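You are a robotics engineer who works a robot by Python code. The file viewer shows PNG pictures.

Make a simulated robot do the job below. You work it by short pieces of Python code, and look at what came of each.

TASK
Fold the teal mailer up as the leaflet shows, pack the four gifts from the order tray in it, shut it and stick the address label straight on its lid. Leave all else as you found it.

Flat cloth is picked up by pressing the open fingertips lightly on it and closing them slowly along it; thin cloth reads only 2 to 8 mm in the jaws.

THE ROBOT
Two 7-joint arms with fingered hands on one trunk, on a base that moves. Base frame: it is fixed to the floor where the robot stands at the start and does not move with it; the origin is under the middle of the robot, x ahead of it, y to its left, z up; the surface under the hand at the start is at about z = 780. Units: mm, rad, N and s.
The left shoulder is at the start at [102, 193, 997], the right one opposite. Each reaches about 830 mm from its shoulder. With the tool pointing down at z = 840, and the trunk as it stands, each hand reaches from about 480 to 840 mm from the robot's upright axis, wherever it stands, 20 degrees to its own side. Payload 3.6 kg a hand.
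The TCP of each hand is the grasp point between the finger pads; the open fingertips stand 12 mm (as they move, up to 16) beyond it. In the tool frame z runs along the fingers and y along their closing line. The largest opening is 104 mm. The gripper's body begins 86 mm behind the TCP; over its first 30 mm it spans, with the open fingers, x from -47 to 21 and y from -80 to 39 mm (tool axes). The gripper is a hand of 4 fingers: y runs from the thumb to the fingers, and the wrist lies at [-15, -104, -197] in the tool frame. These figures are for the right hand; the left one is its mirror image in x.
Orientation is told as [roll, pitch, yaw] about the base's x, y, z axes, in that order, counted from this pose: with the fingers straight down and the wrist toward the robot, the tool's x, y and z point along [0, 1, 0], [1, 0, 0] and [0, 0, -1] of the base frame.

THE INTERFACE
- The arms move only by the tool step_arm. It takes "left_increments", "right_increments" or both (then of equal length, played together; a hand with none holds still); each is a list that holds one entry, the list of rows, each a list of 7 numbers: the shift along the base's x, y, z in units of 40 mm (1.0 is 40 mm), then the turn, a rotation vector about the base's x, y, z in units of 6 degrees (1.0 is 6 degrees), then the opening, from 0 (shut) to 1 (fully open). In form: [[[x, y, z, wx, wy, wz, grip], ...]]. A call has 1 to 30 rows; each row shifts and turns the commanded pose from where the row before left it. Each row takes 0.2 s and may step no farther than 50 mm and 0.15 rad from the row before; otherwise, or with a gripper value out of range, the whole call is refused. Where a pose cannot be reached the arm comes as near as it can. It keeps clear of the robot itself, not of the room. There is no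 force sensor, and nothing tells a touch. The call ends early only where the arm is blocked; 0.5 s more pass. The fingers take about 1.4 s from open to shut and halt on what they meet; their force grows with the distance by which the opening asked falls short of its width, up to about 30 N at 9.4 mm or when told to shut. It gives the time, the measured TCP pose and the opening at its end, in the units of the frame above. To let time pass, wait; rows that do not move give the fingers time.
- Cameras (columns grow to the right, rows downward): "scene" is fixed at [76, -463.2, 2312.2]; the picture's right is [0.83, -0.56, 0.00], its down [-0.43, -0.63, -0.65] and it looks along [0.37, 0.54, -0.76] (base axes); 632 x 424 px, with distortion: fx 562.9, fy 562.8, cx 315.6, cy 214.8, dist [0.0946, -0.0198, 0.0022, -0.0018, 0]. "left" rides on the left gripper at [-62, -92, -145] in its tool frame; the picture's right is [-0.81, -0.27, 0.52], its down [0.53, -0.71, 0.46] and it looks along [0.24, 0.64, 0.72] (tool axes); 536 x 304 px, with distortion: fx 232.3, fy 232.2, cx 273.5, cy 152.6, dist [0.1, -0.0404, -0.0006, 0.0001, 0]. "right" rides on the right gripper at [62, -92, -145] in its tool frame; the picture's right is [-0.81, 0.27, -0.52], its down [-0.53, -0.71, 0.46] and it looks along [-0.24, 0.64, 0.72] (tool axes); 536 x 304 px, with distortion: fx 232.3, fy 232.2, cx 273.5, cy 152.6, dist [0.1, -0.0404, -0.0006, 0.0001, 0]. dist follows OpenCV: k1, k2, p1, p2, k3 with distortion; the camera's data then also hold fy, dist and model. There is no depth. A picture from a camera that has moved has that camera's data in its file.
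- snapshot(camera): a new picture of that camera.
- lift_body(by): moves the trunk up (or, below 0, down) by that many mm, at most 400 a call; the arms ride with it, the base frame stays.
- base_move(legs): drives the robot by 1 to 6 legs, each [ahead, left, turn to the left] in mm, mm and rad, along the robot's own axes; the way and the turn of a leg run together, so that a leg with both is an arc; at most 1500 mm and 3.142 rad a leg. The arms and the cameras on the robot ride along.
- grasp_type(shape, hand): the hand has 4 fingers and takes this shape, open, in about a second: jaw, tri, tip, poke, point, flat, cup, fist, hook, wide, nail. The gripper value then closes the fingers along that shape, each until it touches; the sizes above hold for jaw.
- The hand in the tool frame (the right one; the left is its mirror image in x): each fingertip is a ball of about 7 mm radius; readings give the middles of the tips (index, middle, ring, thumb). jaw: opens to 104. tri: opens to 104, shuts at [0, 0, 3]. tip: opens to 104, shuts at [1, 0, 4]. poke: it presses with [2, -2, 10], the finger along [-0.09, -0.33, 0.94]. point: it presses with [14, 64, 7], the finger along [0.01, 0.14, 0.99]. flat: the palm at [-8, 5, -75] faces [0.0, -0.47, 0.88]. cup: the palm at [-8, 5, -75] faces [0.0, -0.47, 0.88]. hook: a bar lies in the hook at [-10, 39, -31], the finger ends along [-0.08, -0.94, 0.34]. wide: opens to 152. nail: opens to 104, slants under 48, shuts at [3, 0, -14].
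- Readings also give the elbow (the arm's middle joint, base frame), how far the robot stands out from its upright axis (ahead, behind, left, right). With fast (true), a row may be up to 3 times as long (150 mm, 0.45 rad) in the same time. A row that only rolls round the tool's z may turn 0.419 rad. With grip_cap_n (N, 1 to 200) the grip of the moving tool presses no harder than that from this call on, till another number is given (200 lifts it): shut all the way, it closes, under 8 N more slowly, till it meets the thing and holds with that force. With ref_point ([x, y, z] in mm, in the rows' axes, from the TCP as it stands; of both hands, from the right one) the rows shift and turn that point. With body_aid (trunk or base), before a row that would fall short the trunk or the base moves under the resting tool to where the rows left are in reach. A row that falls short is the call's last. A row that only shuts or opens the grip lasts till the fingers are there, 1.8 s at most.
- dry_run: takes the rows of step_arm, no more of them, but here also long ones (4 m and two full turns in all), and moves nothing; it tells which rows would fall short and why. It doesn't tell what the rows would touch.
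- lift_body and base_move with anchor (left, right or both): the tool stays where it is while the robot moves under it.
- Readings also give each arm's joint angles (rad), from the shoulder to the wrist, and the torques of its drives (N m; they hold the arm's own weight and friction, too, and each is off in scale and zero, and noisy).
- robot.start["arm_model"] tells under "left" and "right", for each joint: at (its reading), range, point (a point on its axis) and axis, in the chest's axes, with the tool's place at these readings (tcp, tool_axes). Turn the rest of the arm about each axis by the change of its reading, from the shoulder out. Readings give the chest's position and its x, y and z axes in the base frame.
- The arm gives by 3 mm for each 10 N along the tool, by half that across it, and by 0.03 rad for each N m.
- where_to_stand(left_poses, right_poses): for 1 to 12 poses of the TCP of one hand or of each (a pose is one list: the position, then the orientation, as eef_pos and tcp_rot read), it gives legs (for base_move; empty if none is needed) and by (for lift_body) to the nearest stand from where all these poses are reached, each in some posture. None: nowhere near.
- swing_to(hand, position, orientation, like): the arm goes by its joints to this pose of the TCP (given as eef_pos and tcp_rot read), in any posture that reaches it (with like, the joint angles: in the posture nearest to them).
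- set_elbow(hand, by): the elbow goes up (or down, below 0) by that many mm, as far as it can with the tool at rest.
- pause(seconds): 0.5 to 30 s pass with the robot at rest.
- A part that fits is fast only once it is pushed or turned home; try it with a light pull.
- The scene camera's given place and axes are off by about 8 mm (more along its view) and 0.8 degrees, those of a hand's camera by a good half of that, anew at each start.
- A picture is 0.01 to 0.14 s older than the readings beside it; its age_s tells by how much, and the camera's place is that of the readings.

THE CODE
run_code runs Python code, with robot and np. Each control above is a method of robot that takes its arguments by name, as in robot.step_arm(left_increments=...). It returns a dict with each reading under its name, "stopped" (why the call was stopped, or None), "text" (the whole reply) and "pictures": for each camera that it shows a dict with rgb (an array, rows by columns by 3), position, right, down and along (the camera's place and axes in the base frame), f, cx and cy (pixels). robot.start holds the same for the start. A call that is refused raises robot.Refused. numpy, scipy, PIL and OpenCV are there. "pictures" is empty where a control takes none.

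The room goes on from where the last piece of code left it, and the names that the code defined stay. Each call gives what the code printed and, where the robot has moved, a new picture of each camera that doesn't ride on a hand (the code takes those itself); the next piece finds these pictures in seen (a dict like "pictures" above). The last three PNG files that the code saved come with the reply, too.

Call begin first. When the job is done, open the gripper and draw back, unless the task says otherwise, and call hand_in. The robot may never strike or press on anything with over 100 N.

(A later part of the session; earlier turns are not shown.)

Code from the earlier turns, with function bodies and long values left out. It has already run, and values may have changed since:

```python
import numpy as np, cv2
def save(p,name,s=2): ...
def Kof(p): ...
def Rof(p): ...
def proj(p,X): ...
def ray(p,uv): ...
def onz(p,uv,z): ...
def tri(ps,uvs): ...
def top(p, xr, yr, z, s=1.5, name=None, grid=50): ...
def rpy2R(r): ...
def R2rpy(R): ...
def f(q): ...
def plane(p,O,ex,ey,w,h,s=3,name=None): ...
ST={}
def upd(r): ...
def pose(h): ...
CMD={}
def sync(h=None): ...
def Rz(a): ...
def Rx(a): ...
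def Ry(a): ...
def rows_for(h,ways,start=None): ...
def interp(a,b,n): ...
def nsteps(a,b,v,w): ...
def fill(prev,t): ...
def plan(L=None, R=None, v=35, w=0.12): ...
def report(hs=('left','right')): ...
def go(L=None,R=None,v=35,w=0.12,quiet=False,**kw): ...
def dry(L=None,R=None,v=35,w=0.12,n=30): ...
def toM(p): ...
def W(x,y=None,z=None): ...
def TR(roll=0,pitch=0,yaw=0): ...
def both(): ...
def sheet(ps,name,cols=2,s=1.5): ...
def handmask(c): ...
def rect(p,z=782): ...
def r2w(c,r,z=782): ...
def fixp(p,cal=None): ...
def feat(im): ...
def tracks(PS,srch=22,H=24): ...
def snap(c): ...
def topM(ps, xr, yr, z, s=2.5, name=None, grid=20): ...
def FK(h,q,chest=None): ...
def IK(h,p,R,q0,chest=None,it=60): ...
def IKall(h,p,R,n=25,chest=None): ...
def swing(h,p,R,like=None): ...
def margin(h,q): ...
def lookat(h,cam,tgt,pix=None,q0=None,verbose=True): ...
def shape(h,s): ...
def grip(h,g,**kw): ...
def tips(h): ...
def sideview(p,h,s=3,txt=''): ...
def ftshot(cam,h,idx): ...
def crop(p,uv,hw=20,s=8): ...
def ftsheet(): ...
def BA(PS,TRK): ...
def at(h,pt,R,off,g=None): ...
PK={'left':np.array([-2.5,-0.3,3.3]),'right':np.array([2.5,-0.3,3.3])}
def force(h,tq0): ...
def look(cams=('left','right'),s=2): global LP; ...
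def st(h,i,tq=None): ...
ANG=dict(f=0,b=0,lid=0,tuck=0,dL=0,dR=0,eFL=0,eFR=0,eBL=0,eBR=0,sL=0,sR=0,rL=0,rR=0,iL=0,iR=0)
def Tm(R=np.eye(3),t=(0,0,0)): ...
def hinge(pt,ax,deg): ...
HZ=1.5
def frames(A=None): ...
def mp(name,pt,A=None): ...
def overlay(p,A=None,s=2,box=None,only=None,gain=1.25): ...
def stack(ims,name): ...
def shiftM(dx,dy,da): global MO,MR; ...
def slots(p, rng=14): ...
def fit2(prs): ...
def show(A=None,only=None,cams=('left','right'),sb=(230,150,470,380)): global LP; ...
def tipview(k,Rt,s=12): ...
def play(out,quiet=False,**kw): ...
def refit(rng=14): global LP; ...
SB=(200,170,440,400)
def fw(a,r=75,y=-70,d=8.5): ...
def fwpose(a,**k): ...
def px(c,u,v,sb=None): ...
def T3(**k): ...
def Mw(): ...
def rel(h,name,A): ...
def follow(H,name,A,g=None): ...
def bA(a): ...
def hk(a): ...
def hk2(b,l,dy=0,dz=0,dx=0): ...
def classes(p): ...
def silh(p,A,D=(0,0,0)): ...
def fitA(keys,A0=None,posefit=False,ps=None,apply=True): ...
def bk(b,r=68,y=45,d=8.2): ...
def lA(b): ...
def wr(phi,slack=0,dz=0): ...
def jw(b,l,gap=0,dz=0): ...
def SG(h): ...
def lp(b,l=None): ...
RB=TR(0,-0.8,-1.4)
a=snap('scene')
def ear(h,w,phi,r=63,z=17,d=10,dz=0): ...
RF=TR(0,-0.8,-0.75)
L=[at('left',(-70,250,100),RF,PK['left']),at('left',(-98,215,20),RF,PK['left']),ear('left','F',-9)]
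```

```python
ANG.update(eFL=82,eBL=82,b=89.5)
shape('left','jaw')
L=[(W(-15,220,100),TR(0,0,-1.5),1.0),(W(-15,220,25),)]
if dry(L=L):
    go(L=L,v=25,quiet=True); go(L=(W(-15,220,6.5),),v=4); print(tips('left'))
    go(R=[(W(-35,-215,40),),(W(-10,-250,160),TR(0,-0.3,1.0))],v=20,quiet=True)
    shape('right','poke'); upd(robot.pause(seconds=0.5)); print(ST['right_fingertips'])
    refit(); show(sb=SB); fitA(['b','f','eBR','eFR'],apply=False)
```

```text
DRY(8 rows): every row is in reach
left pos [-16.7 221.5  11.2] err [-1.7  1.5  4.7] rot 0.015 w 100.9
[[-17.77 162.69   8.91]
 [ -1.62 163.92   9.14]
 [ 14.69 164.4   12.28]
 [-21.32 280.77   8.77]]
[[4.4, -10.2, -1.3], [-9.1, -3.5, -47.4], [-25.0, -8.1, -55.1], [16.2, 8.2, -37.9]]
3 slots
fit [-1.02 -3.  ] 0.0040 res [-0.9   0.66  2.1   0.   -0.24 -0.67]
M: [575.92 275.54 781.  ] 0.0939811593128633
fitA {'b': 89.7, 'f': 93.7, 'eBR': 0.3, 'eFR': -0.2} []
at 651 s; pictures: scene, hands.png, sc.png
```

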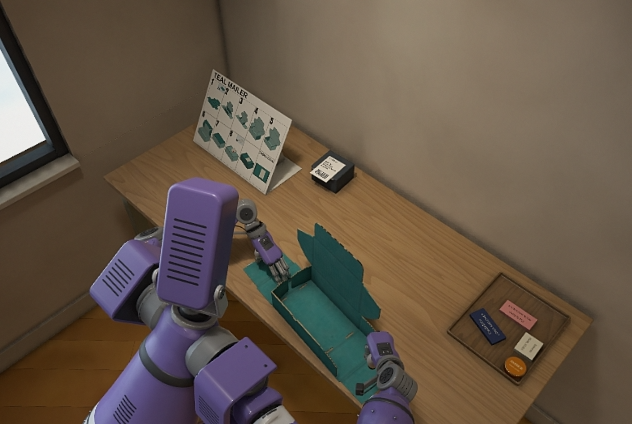

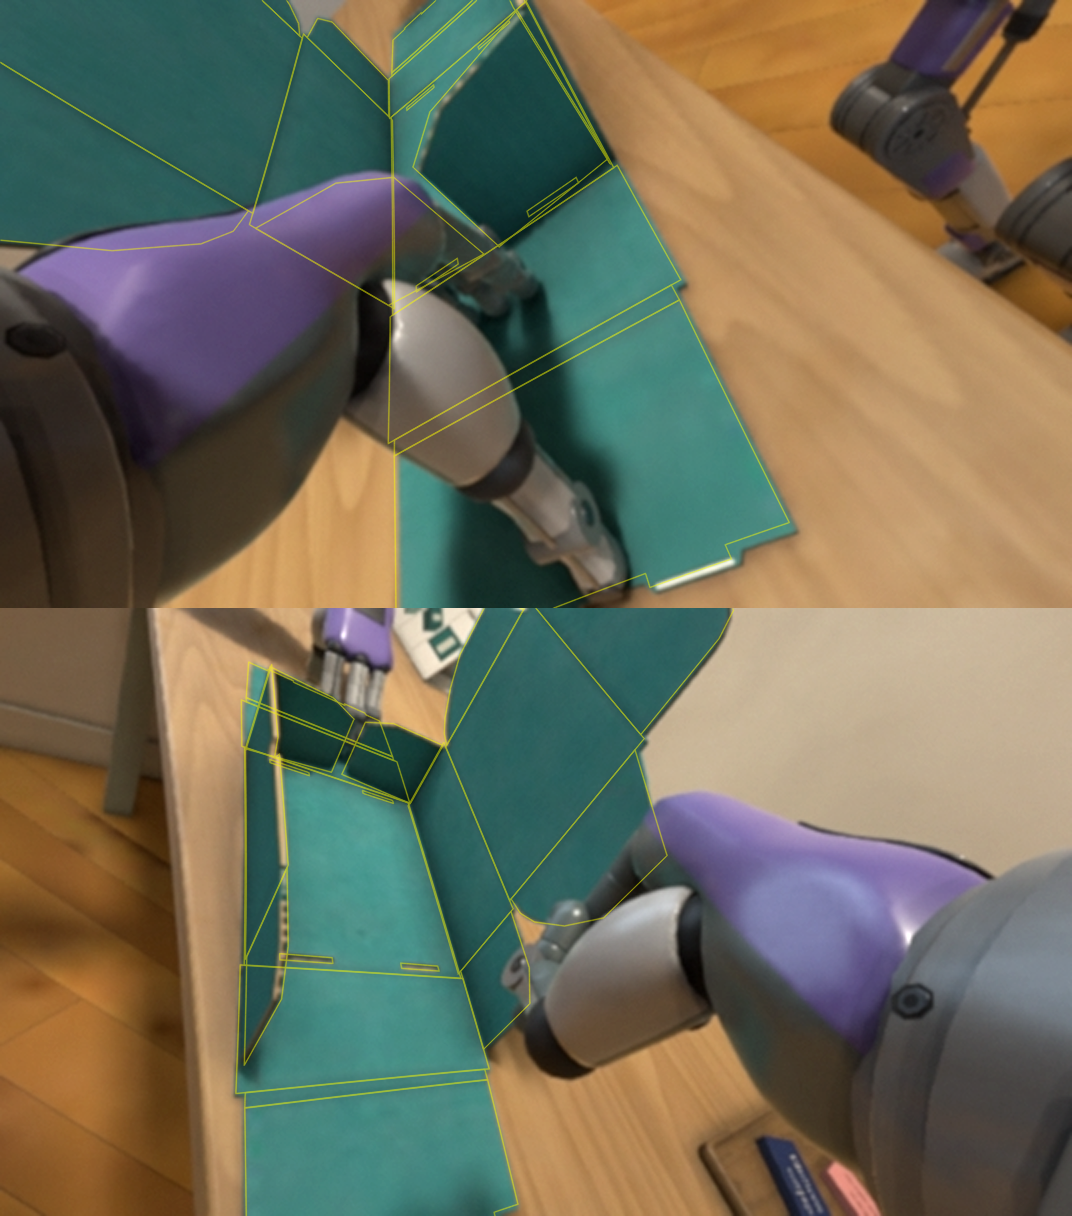

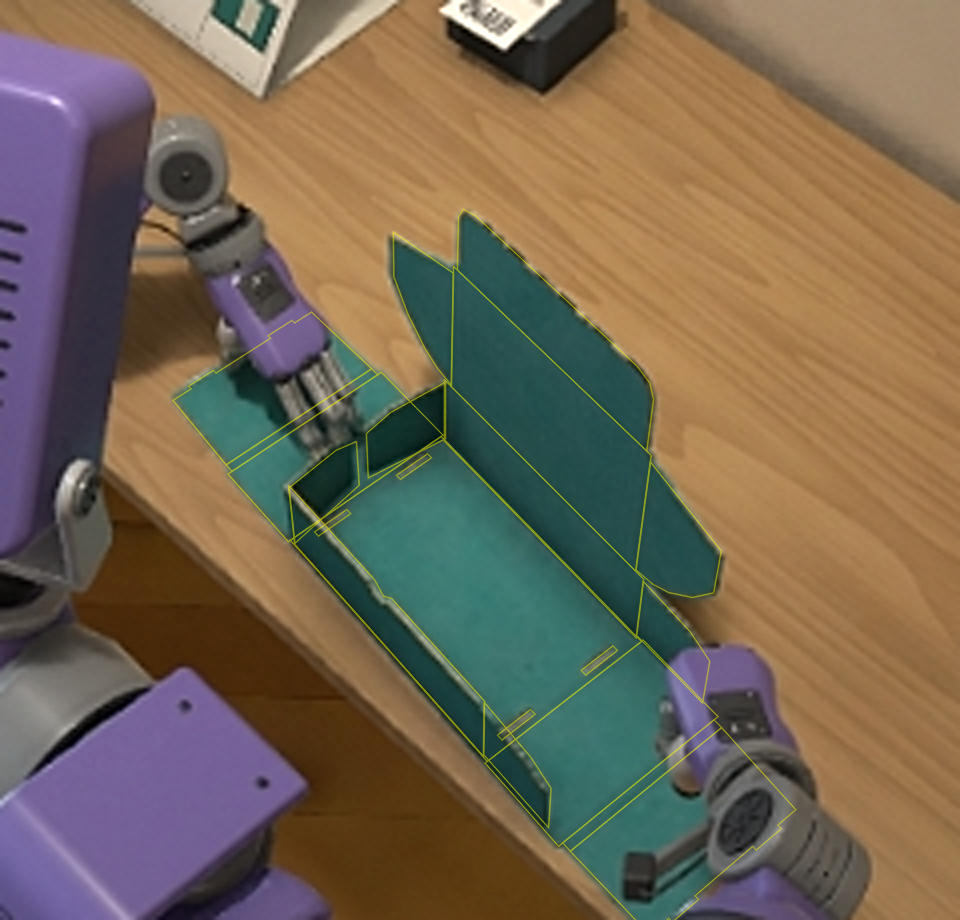

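```python
def reshape(h,s,chk,via=('jaw','point','flat')):
    for v in (None,)+tuple(via):
        if v: shape(h,v)
        shape(h,s); upd(robot.pause(seconds=0.5))
        f=np.array(ST[h+'_fingertips']); f[:,0]*=-SG(h)
        if all(np.linalg.norm(f[i]-np.array(t))<4.5 for i,t in chk.items()): print(s,'ok',v); return True
        print('retry',f.tolist())
    return False
POKE={0:(3,0,3),3:(5.7,-3,-41)}
shape('right','jaw')
if reshape('right','poke',POKE):
    RB=TR(0,-0.8,1.4)
    L=[at('right',(70,-240,100),RB,PK['right']),at('right',(92,-215,18),RB,PK['right']),ear('right','B',-6)]
    if dry(R=L+[ear('right','B',p) for p in np.arange(0,118,6)]):
        go(R=L[:2],v=25,quiet=True); go(R=L[2],v=10,quiet=True)
        go(R=[ear('right','B',p) for p in np.arange(-2,55,4)]); print(tips('right')[0])
        show({'eBR':52},sb=SB)
```

```text
poke ok None
DRY(30 rows): every row is in reach
right pos [  34.5 -161.9   18. ] err [ 1.4  0.7 -1.5] rot 0.003 w 0.1
[  33.41 -157.53   17.42]
at 667 s; pictures: scene, hands.png, sc.png
```

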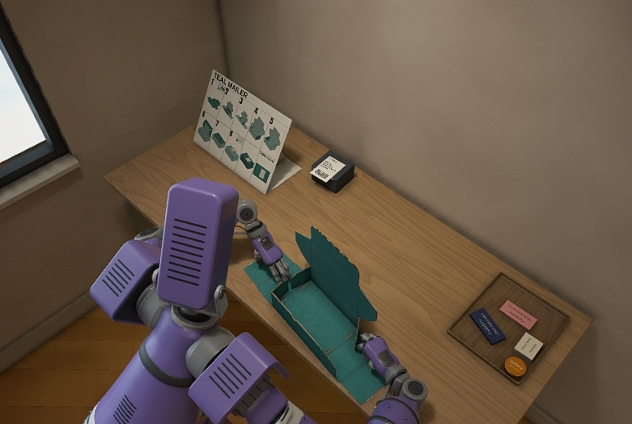

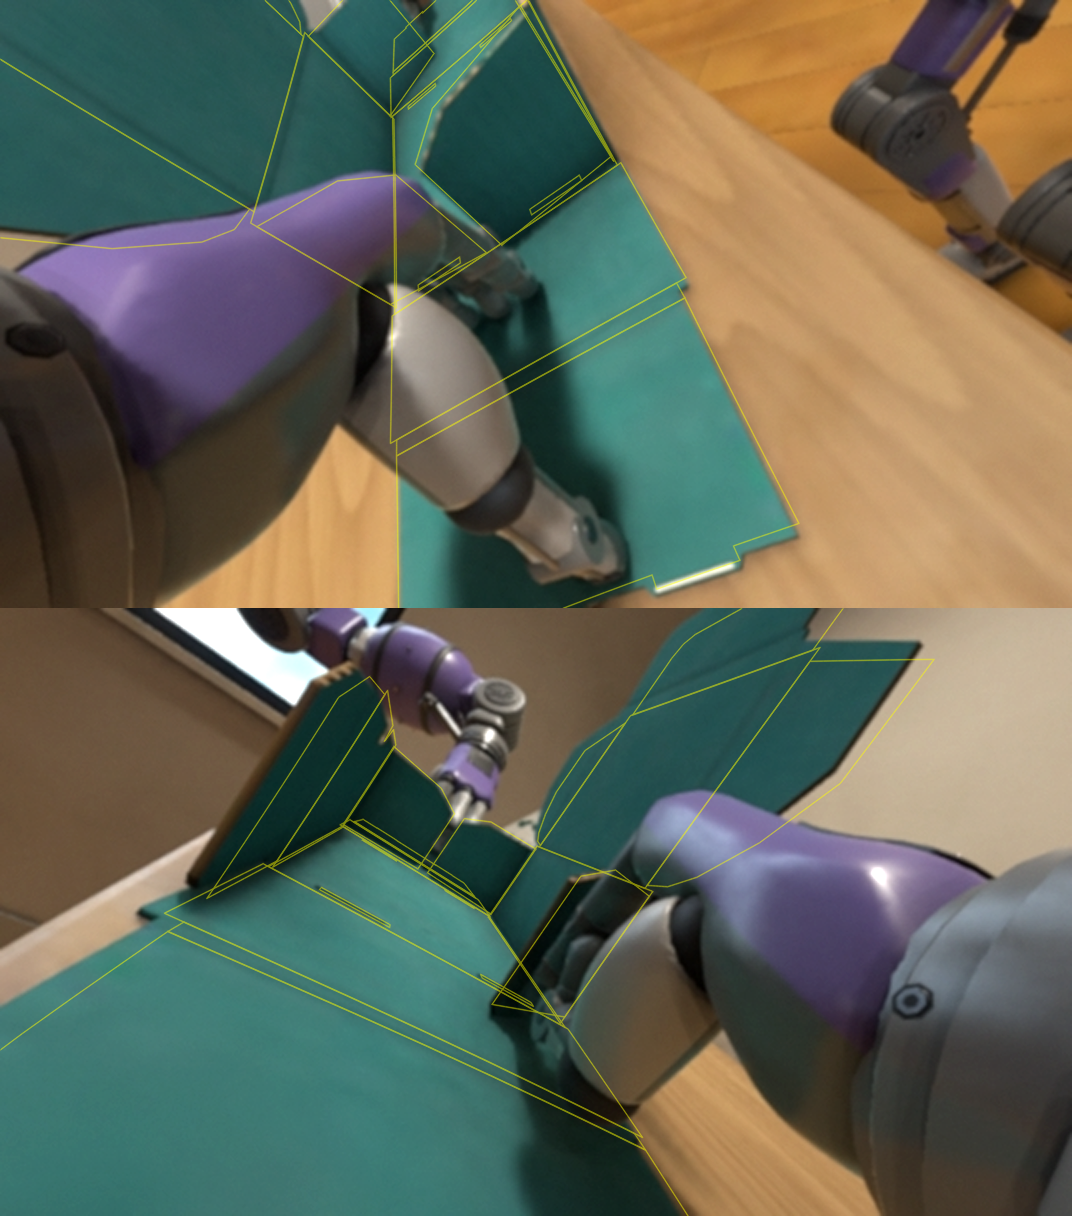

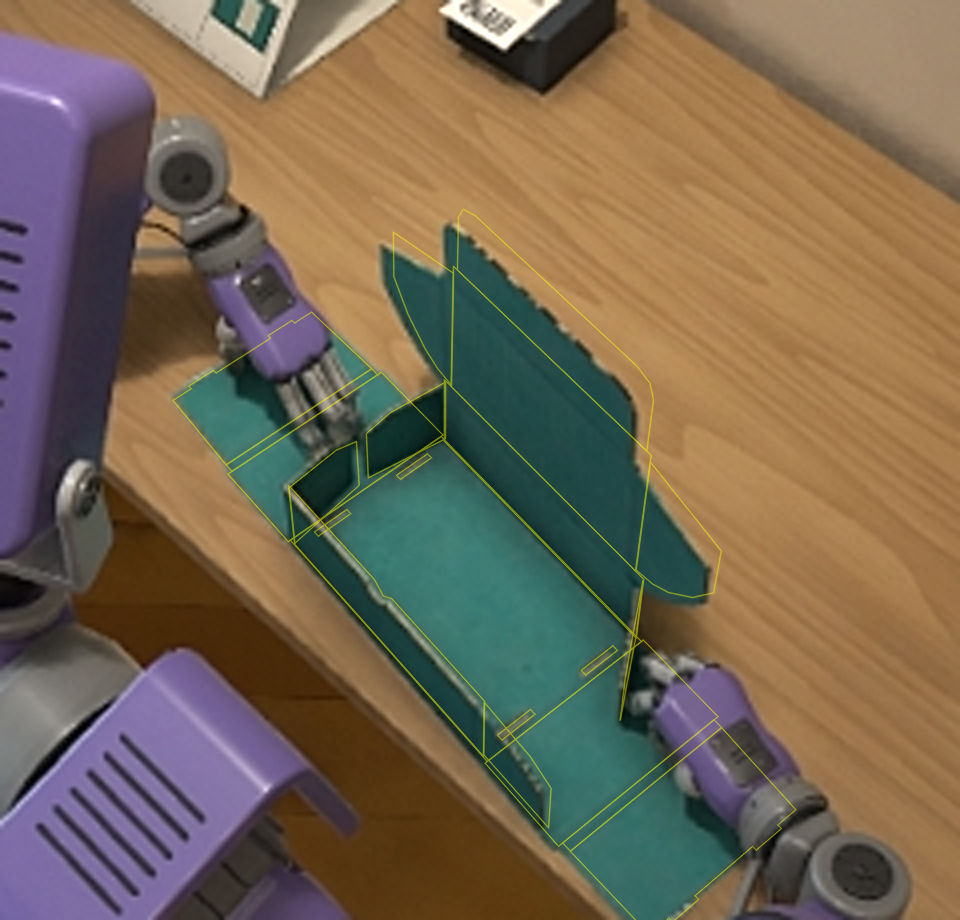

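```python
shiftM(0,1.5,0)
go(R=[ear('right','B',p) for p in np.r_[np.arange(58,117,4),119]],quiet=True); upd(robot.pause(seconds=1))
go(R=[ear('right','B',p) for p in np.arange(114,75,-5)]+[at('right',(10,-190,30),RB,PK['right']),at('right',(-30,-250,60),TR(0,-0.8,1.0),PK['right'])],v=20,quiet=True)
RF=TR(0,-0.8,0.75)
L=[at('right',(-70,-250,50),RF,PK['right']),at('right',(-98,-215,20),RF,PK['right']),ear('right','F',-9)]
if dry(R=L+[ear('right','F',p) for p in np.arange(0,118,6)]):
    go(R=L[:2],v=25,quiet=True); go(R=L[2],v=10,quiet=True)
    go(R=[ear('right','F',p) for p in np.r_[np.arange(-4,117,4),119]]); upd(robot.pause(seconds=1))
    go(R=[ear('right','F',p) for p in np.arange(114,75,-5)]+[at('right',(-25,-190,30),TR(0,-0.8,1.0),PK['right']),at('right',(0,-240,170),TR(0,-0.3,1.0),PK['right'])],v=20,quiet=True)
show({'eBR':84,'eFR':84},sb=SB)
```

```text
M: [575.78 277.04 781.  ] 0.0939811593128633
DRY(27 rows): every row is in reach
right pos [-14.4 -94.4  16.7] err [ 0.6  1.9 -2.8] rot 0.008 w 0.1
at 700 s; pictures: scene, hands.png, sc.png
```

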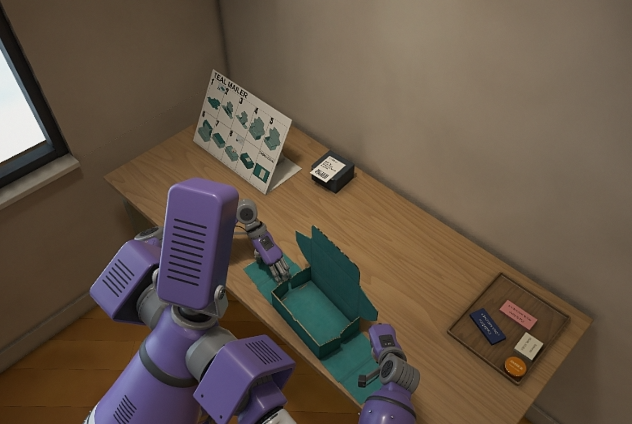

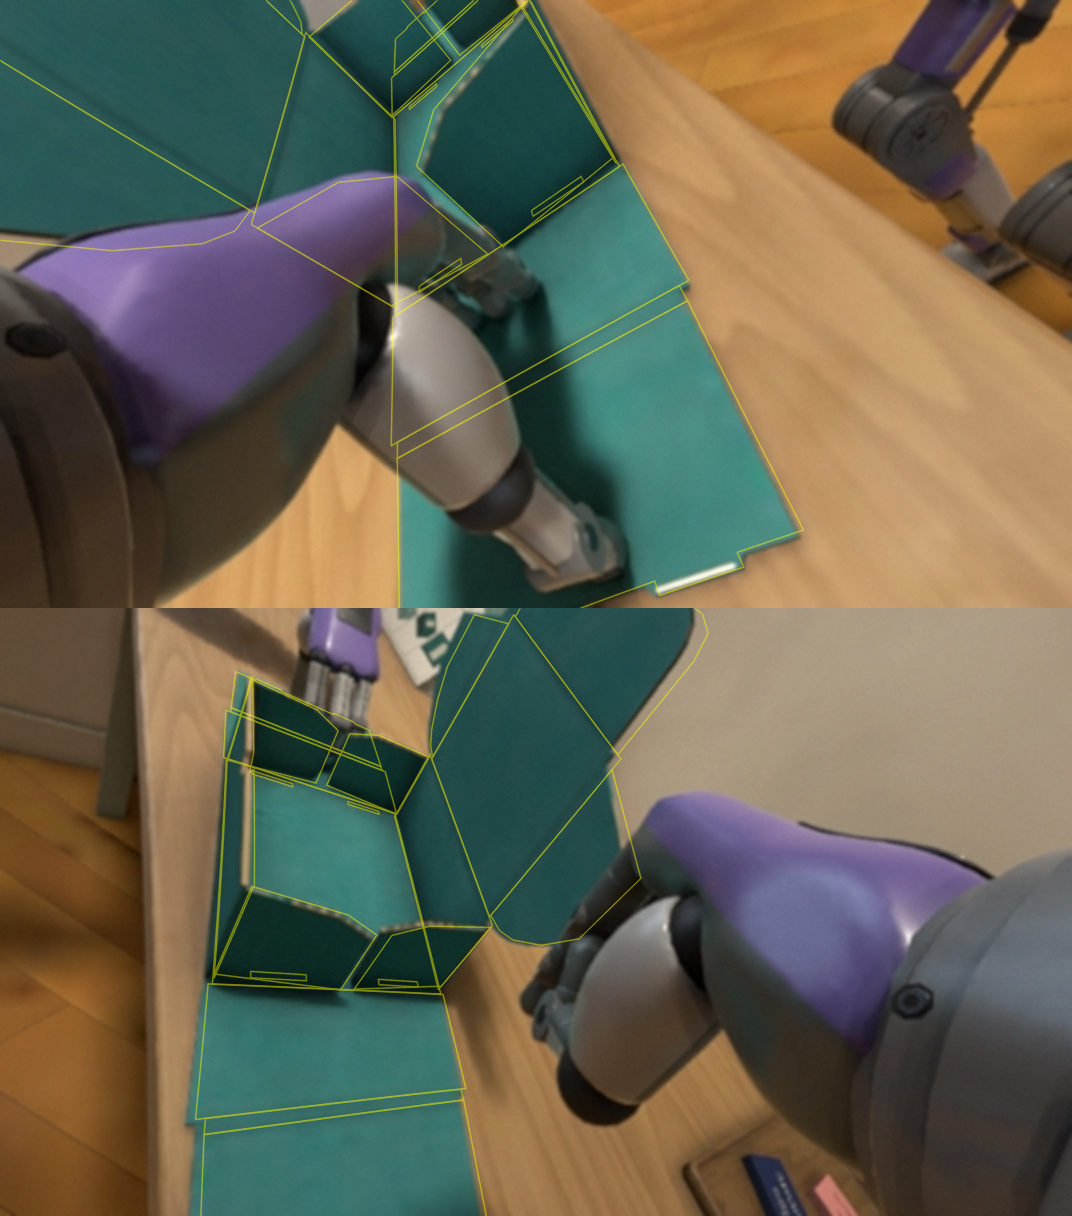

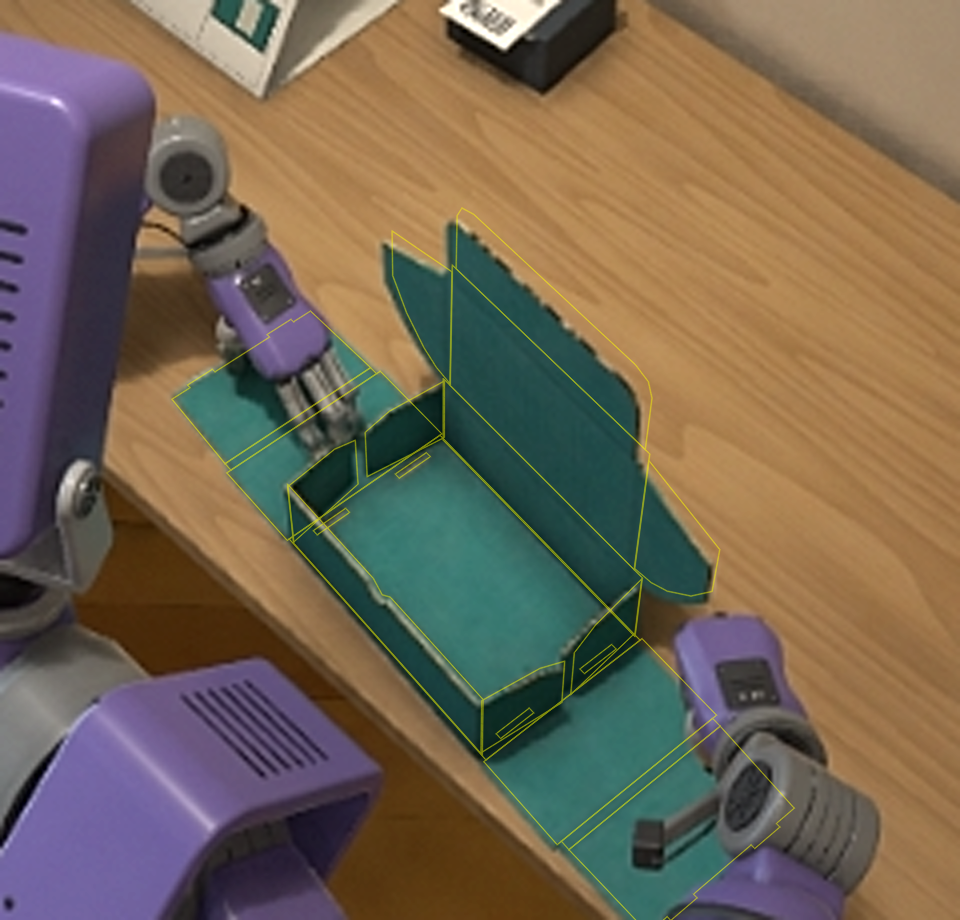

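```python
ANG.update(eBR=86,eFR=84,b=92.5,f=90)
EDGE=(np.array([463.0,260.1,781]),0.212)
go(L=[(W(-15,225,40),),(W(0,260,130),TR(0,0,-0.3))],v=20,quiet=True)
reshape('left','poke',POKE)
MO_t=EDGE[0]+48*np.array([np.cos(.212),np.sin(.212),0]); MR_t=Rz(0.212)
RL=TR(0,0,0)
L=[at('left',(98,240,60),RL,PK['left']),at('left',(96,240,6.5),RL,PK['left'])]; R=[at('right',(98,-240,60),RL,PK['right']),at('right',(96,-240,6.5),RL,PK['right'])]
L2=[at('left',(80,240,6),RL,PK['left']),at('left',toM(MO_t+MR_t@np.array([77,240,6])),RL,PK['left'])]
R2=[at('right',(80,-240,6),RL,PK['right']),at('right',toM(MO_t+MR_t@np.array([77,-240,6])),RL,PK['right'])]
if dry(L=L+L2,R=R+R2):
    go(L=L[0],R=R[0],v=25,quiet=True); go(L=L[1],R=R[1],v=10,quiet=True); go(L=L2,R=R2,v=5)
    MO=MO_t.copy(); MR=MR_t.copy()
    go(L=[at('left',(86,240,14),TR(),PK['left']),at('left',(60,260,120),TR(),PK['left']),at('left',(0,240,170),TR(0,-0.2,-0.9),PK['left'])],
       R=[at('right',(86,-240,14),TR(),PK['right']),at('right',(60,-260,120),TR(),PK['right']),at('right',(0,-240,170),TR(0,-0.2,0.9),PK['right'])],v=20,quiet=True)
    LP={c:snap(c) for c in ('left','right','scene')}
    fitA(['b'],posefit=True); SB=(190,170,430,400); show(sb=SB)
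```

```text
poke ok None
DRY(15 rows): every row is in reach
left pos [-14.7 251.5  10. ] err [3.  2.2 0.7] rot 0.002 w 0.0
right pos [  40.8 -231.4    9.7] err [2.  1.  0.4] rot 0.005 w 0.1
fitA {'b': 92.5} [ 5.68 -6.79 -0.01]
M: [516.9  264.76 781.  ] 0.19915325613390777
at 723 s; pictures: scene, hands.png, sc.png
```

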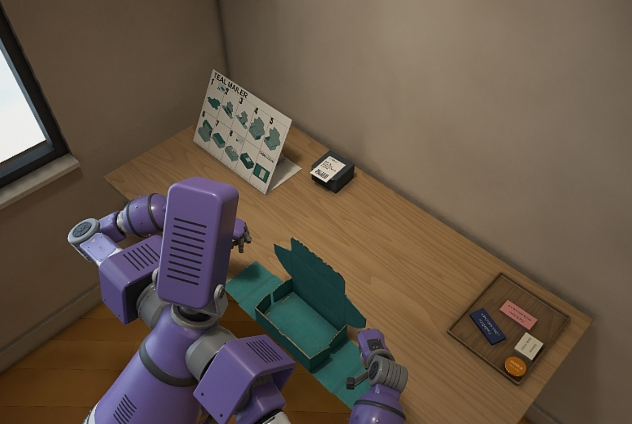

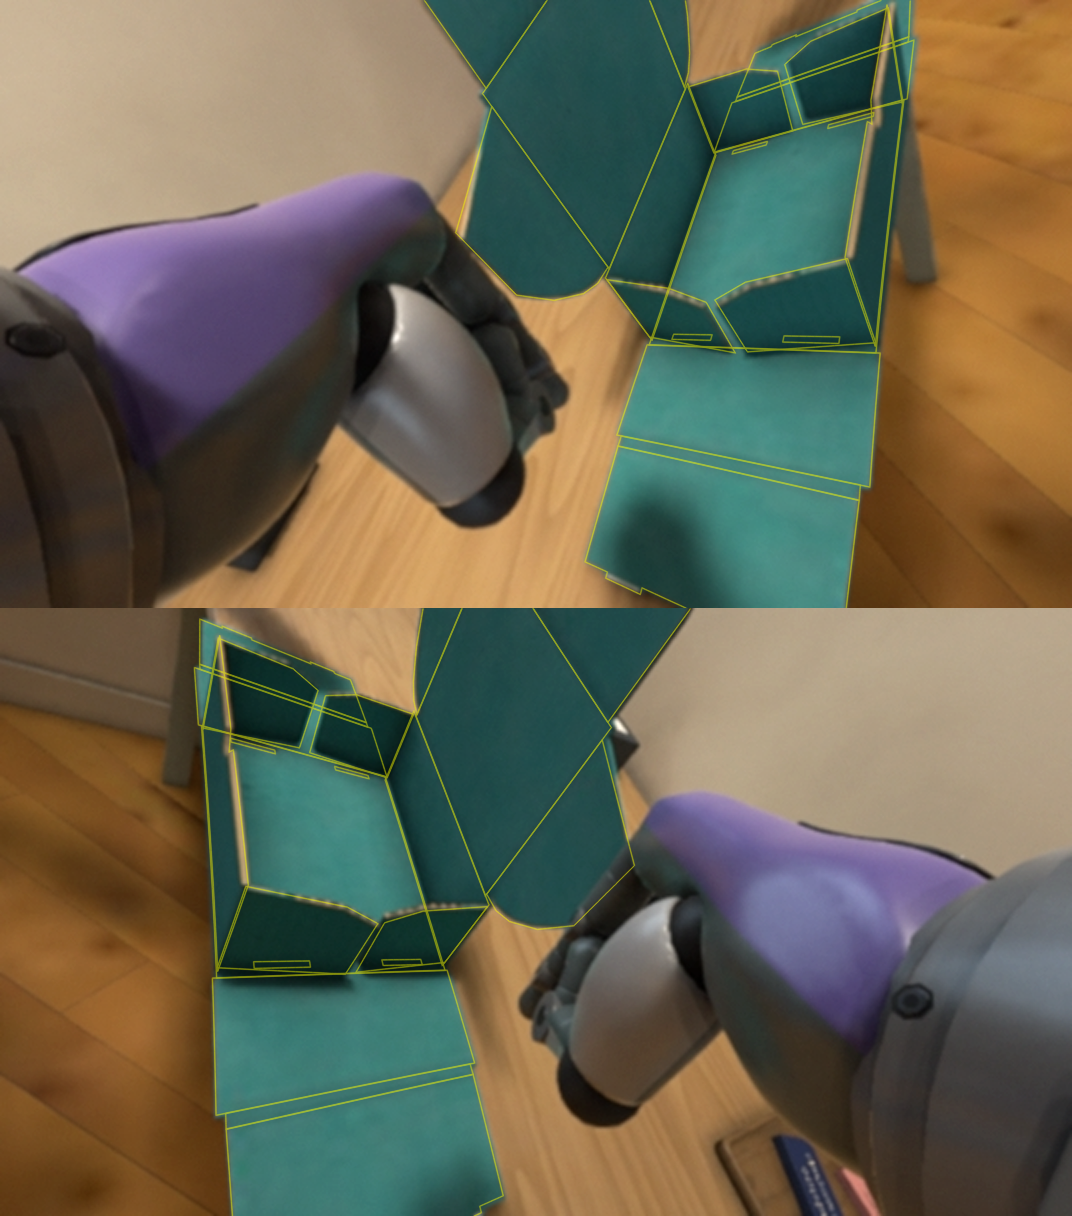

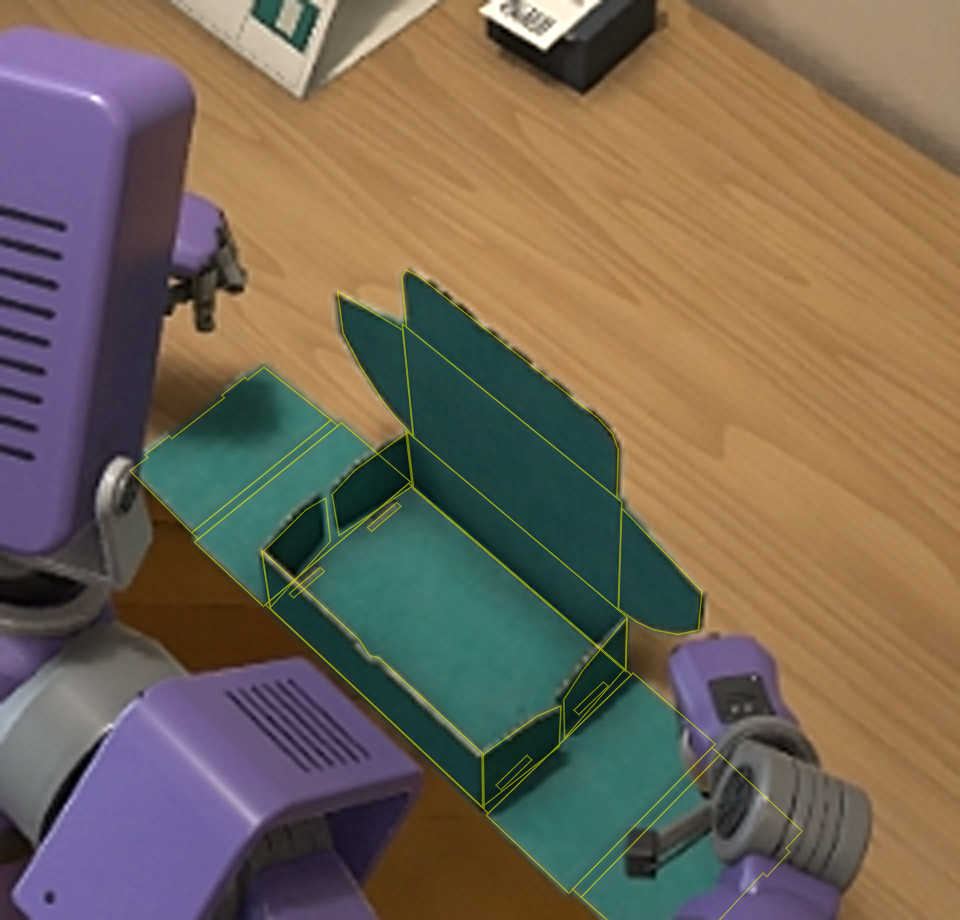

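```python
go(L=(W(60,260,170),),R=(W(60,-260,170),),quiet=True)
r=upd(robot.base_move(legs=[[-135,-20,0]])); sync(); print(toM(np.r_[ST['robot x, y, heading'][:2],0]))
r=upd(robot.lift_body(by=40)); sync(); print(toM(ST['chest position'])); report()
shape('left','jaw')
L=[(W(-20,120,170),TR(),0.62),(W(0,52,130),TR(),0.62),(W(0,52,30),)]
if dry(L=L):
    go(L=L[:2],v=25,quiet=True); go(L=L[2],v=15,quiet=True); go(L=(W(0,52,8.5),),v=4); print(tips('left'),ST['left_joint angles'])
    RP=TR(0,-1.0,0.85)
    def lp(b): return at('right',mp('lid',(288,-88,HZ+8.5),{'b':b}),RP,PK['right'])
    R=[at('right',(20,-150,205),RP,PK['right']),lp(98)]
    if dry(R=R+[lp(85)]):
        go(R=R,v=25,quiet=True); go(R=[lp(b) for b in np.arange(97,85.4,-1.5)],quiet=True)
        go(R=[lp(95),at('right',(10,-150,205),RP,PK['right']),at('right',(-30,-250,180),TR(0,-0.3,0.9),PK['right'])],v=20)
show({'b':87},sb=SB); fitA(['b','lid'],{'b':87})
```

```text
[-520.69   19.24 -781.  ]
[-472.33   19.78  401.7 ]
left pos [-76.1 241.1 210.1] err [0. 0. 0.] rot 0.000 w 0.0
right pos [ -74.6 -280.3  208.6] err [0. 0. 0.] rot 0.000 w 0.1
DRY(14 rows): every row is in reach
left pos [ 2.5 52.4 14.7] err [2.5 0.4 6.2] rot 0.005 w 64.9
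[[ 41.53  46.71  10.8 ]
 [ 41.72  63.21  10.99]
 [ 42.69  79.32  14.27]
 [-38.88  52.65  11.79]] [1.15, 0.393, -1.018, 1.784, 0.216, -1.457, 1.026]
DRY(11 rows): right hand would fall short: row 4, 5, 6, 7 (row 4: joint 5 at its end (1 is at the shoulder); short by 7.0 mm and 0.035 rad; another posture of the arm reaches the last pose; with body_aid the robot looks for a place from which the rows are in reach)
fitA {'b': 91.4, 'lid': 1.3} []
at 735 s; pictures: scene, hands.png, sc.png
```

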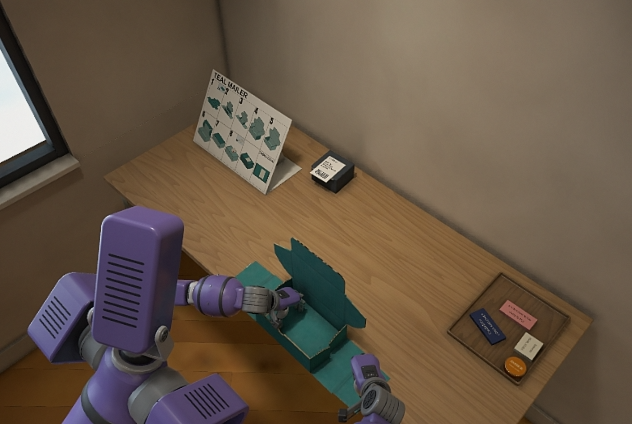

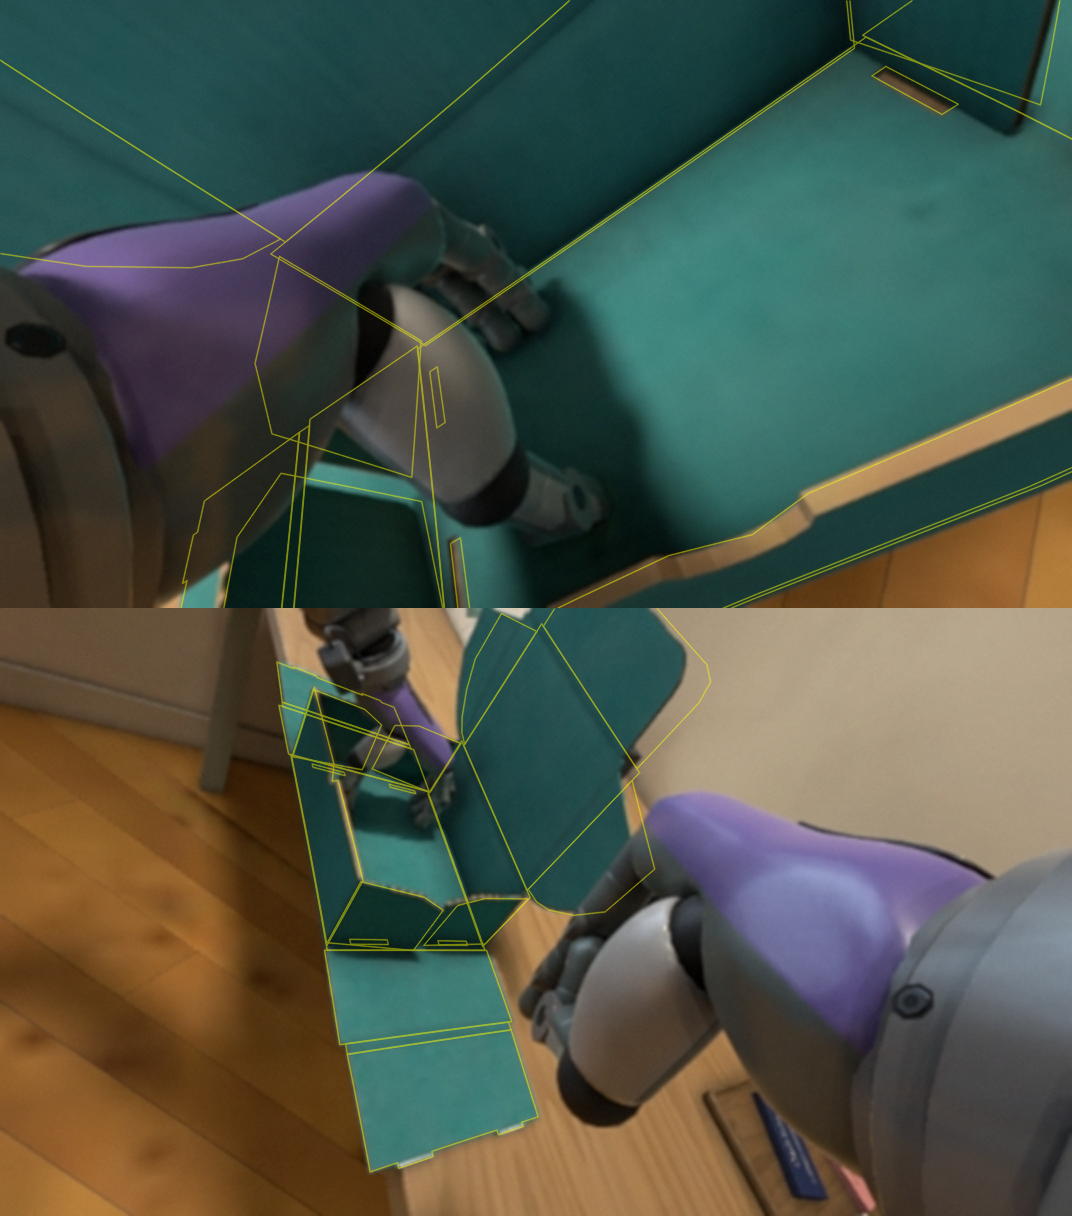

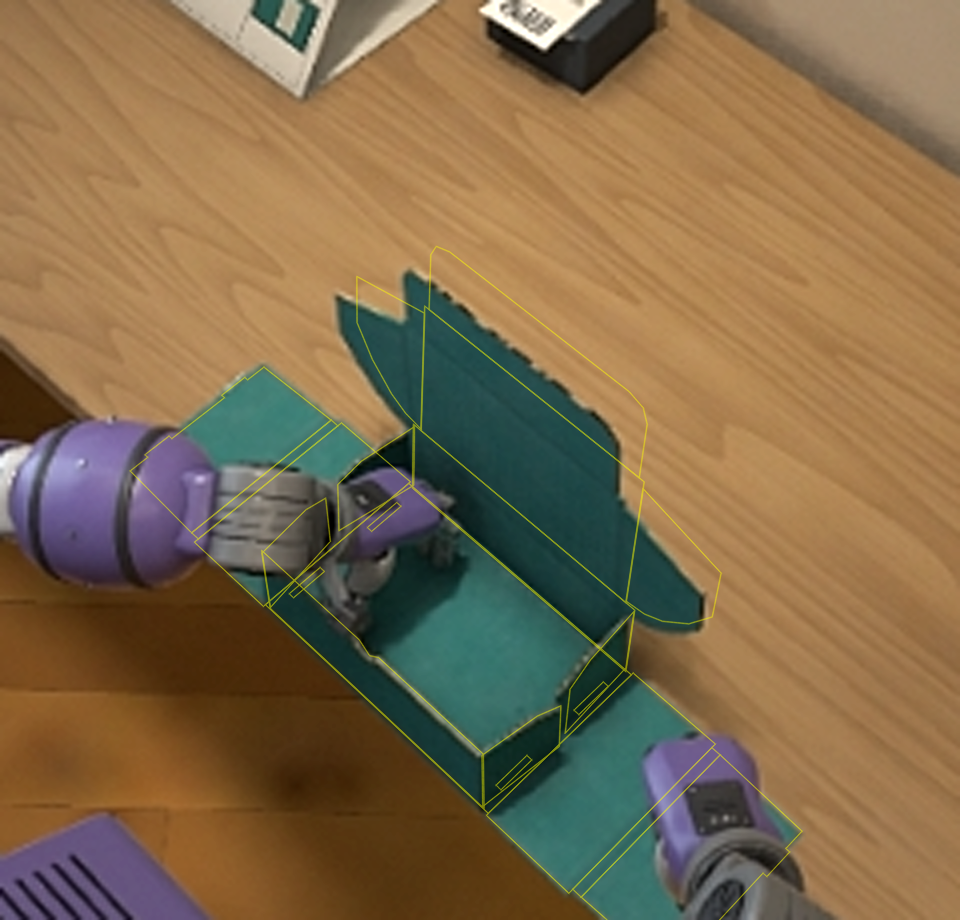

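```python
import inspect
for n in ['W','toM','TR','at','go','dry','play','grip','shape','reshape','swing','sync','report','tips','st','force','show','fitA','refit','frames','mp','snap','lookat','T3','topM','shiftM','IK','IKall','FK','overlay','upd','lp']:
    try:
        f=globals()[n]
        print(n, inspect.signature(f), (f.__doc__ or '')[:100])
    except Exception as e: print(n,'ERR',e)
print(ANG)
report()
show(ANG)
```

```text
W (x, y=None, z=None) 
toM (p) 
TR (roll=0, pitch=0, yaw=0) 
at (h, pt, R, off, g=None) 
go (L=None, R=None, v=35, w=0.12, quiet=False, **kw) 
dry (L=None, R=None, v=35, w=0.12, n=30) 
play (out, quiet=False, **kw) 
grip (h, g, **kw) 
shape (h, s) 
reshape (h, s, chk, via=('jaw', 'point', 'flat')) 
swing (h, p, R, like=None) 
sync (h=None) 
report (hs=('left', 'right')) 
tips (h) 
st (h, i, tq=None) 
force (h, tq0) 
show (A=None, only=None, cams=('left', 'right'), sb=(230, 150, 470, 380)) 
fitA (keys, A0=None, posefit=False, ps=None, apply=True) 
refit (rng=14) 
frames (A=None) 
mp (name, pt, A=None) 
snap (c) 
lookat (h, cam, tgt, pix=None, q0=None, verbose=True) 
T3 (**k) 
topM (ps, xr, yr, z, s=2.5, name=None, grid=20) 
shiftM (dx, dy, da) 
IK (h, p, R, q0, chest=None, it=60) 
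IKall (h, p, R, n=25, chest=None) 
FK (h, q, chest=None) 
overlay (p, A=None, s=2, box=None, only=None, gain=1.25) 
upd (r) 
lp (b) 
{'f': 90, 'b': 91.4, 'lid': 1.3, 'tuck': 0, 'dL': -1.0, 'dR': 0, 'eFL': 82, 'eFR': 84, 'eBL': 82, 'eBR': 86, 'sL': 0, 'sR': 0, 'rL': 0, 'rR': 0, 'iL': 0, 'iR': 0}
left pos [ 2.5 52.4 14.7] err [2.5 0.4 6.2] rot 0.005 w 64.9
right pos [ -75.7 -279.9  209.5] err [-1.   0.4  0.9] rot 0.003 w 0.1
at 735 s; pictures: hands.png, sc.png
```

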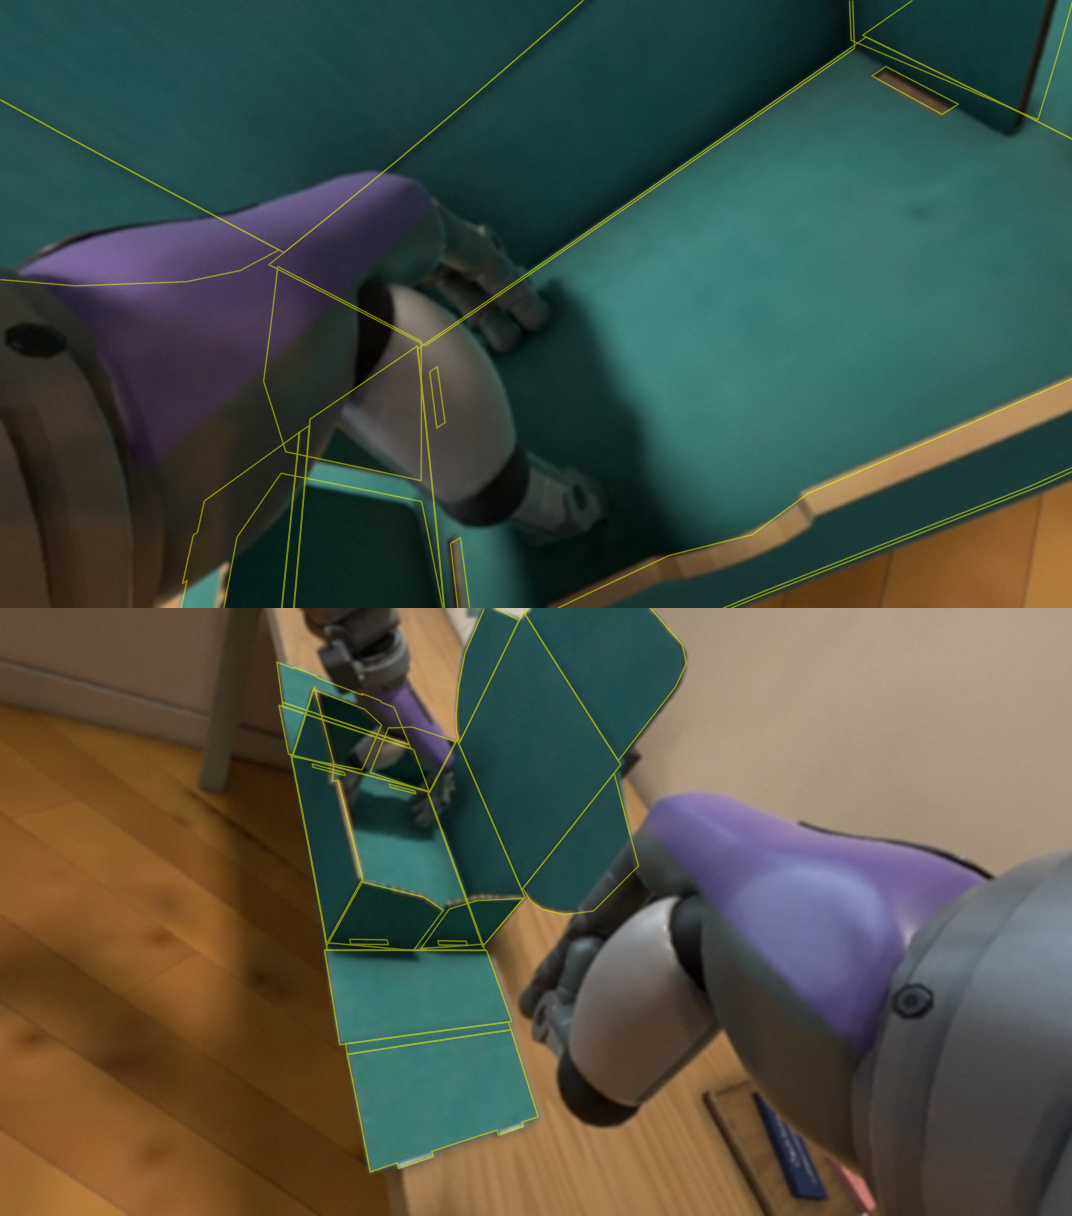

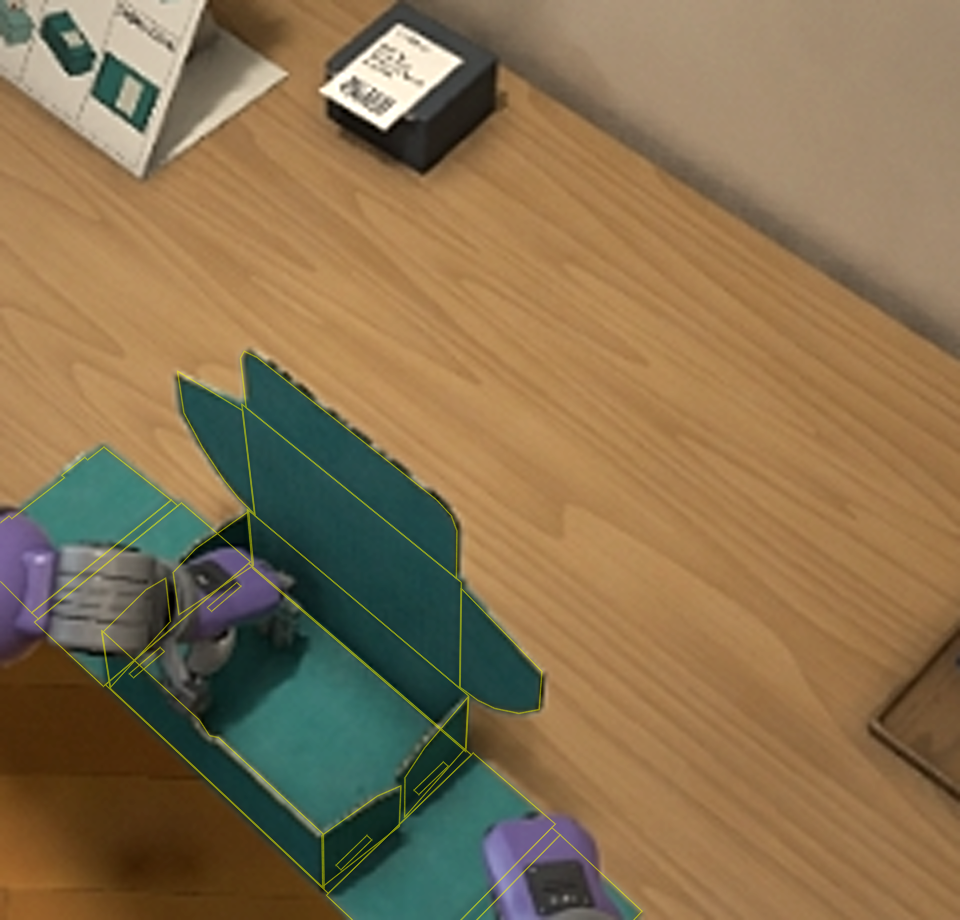

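```python
print(np.round(ST['right']['q'],2) if 'q' in ST['right'] else ST['right'].keys())
shape('right','flat')
print(tips('right'))
print([ (np.round(j['range'],2)) for j in robot.start['arm_model']['right']['joints']] if 'joints' in robot.start['arm_model']['right'] else robot.start['arm_model']['right'].keys())
print(CMD['right'])
```

```text
Traceback (most recent call last):
  File "code80", line 1, in <module>
    print(np.round(ST['right']['q'],2) if 'q' in ST['right'] else ST['right'].keys())
                                                 ~~^^^^^^^^^
KeyError: 'right'
at 735 s; pictures: none, as the robot has not moved
```

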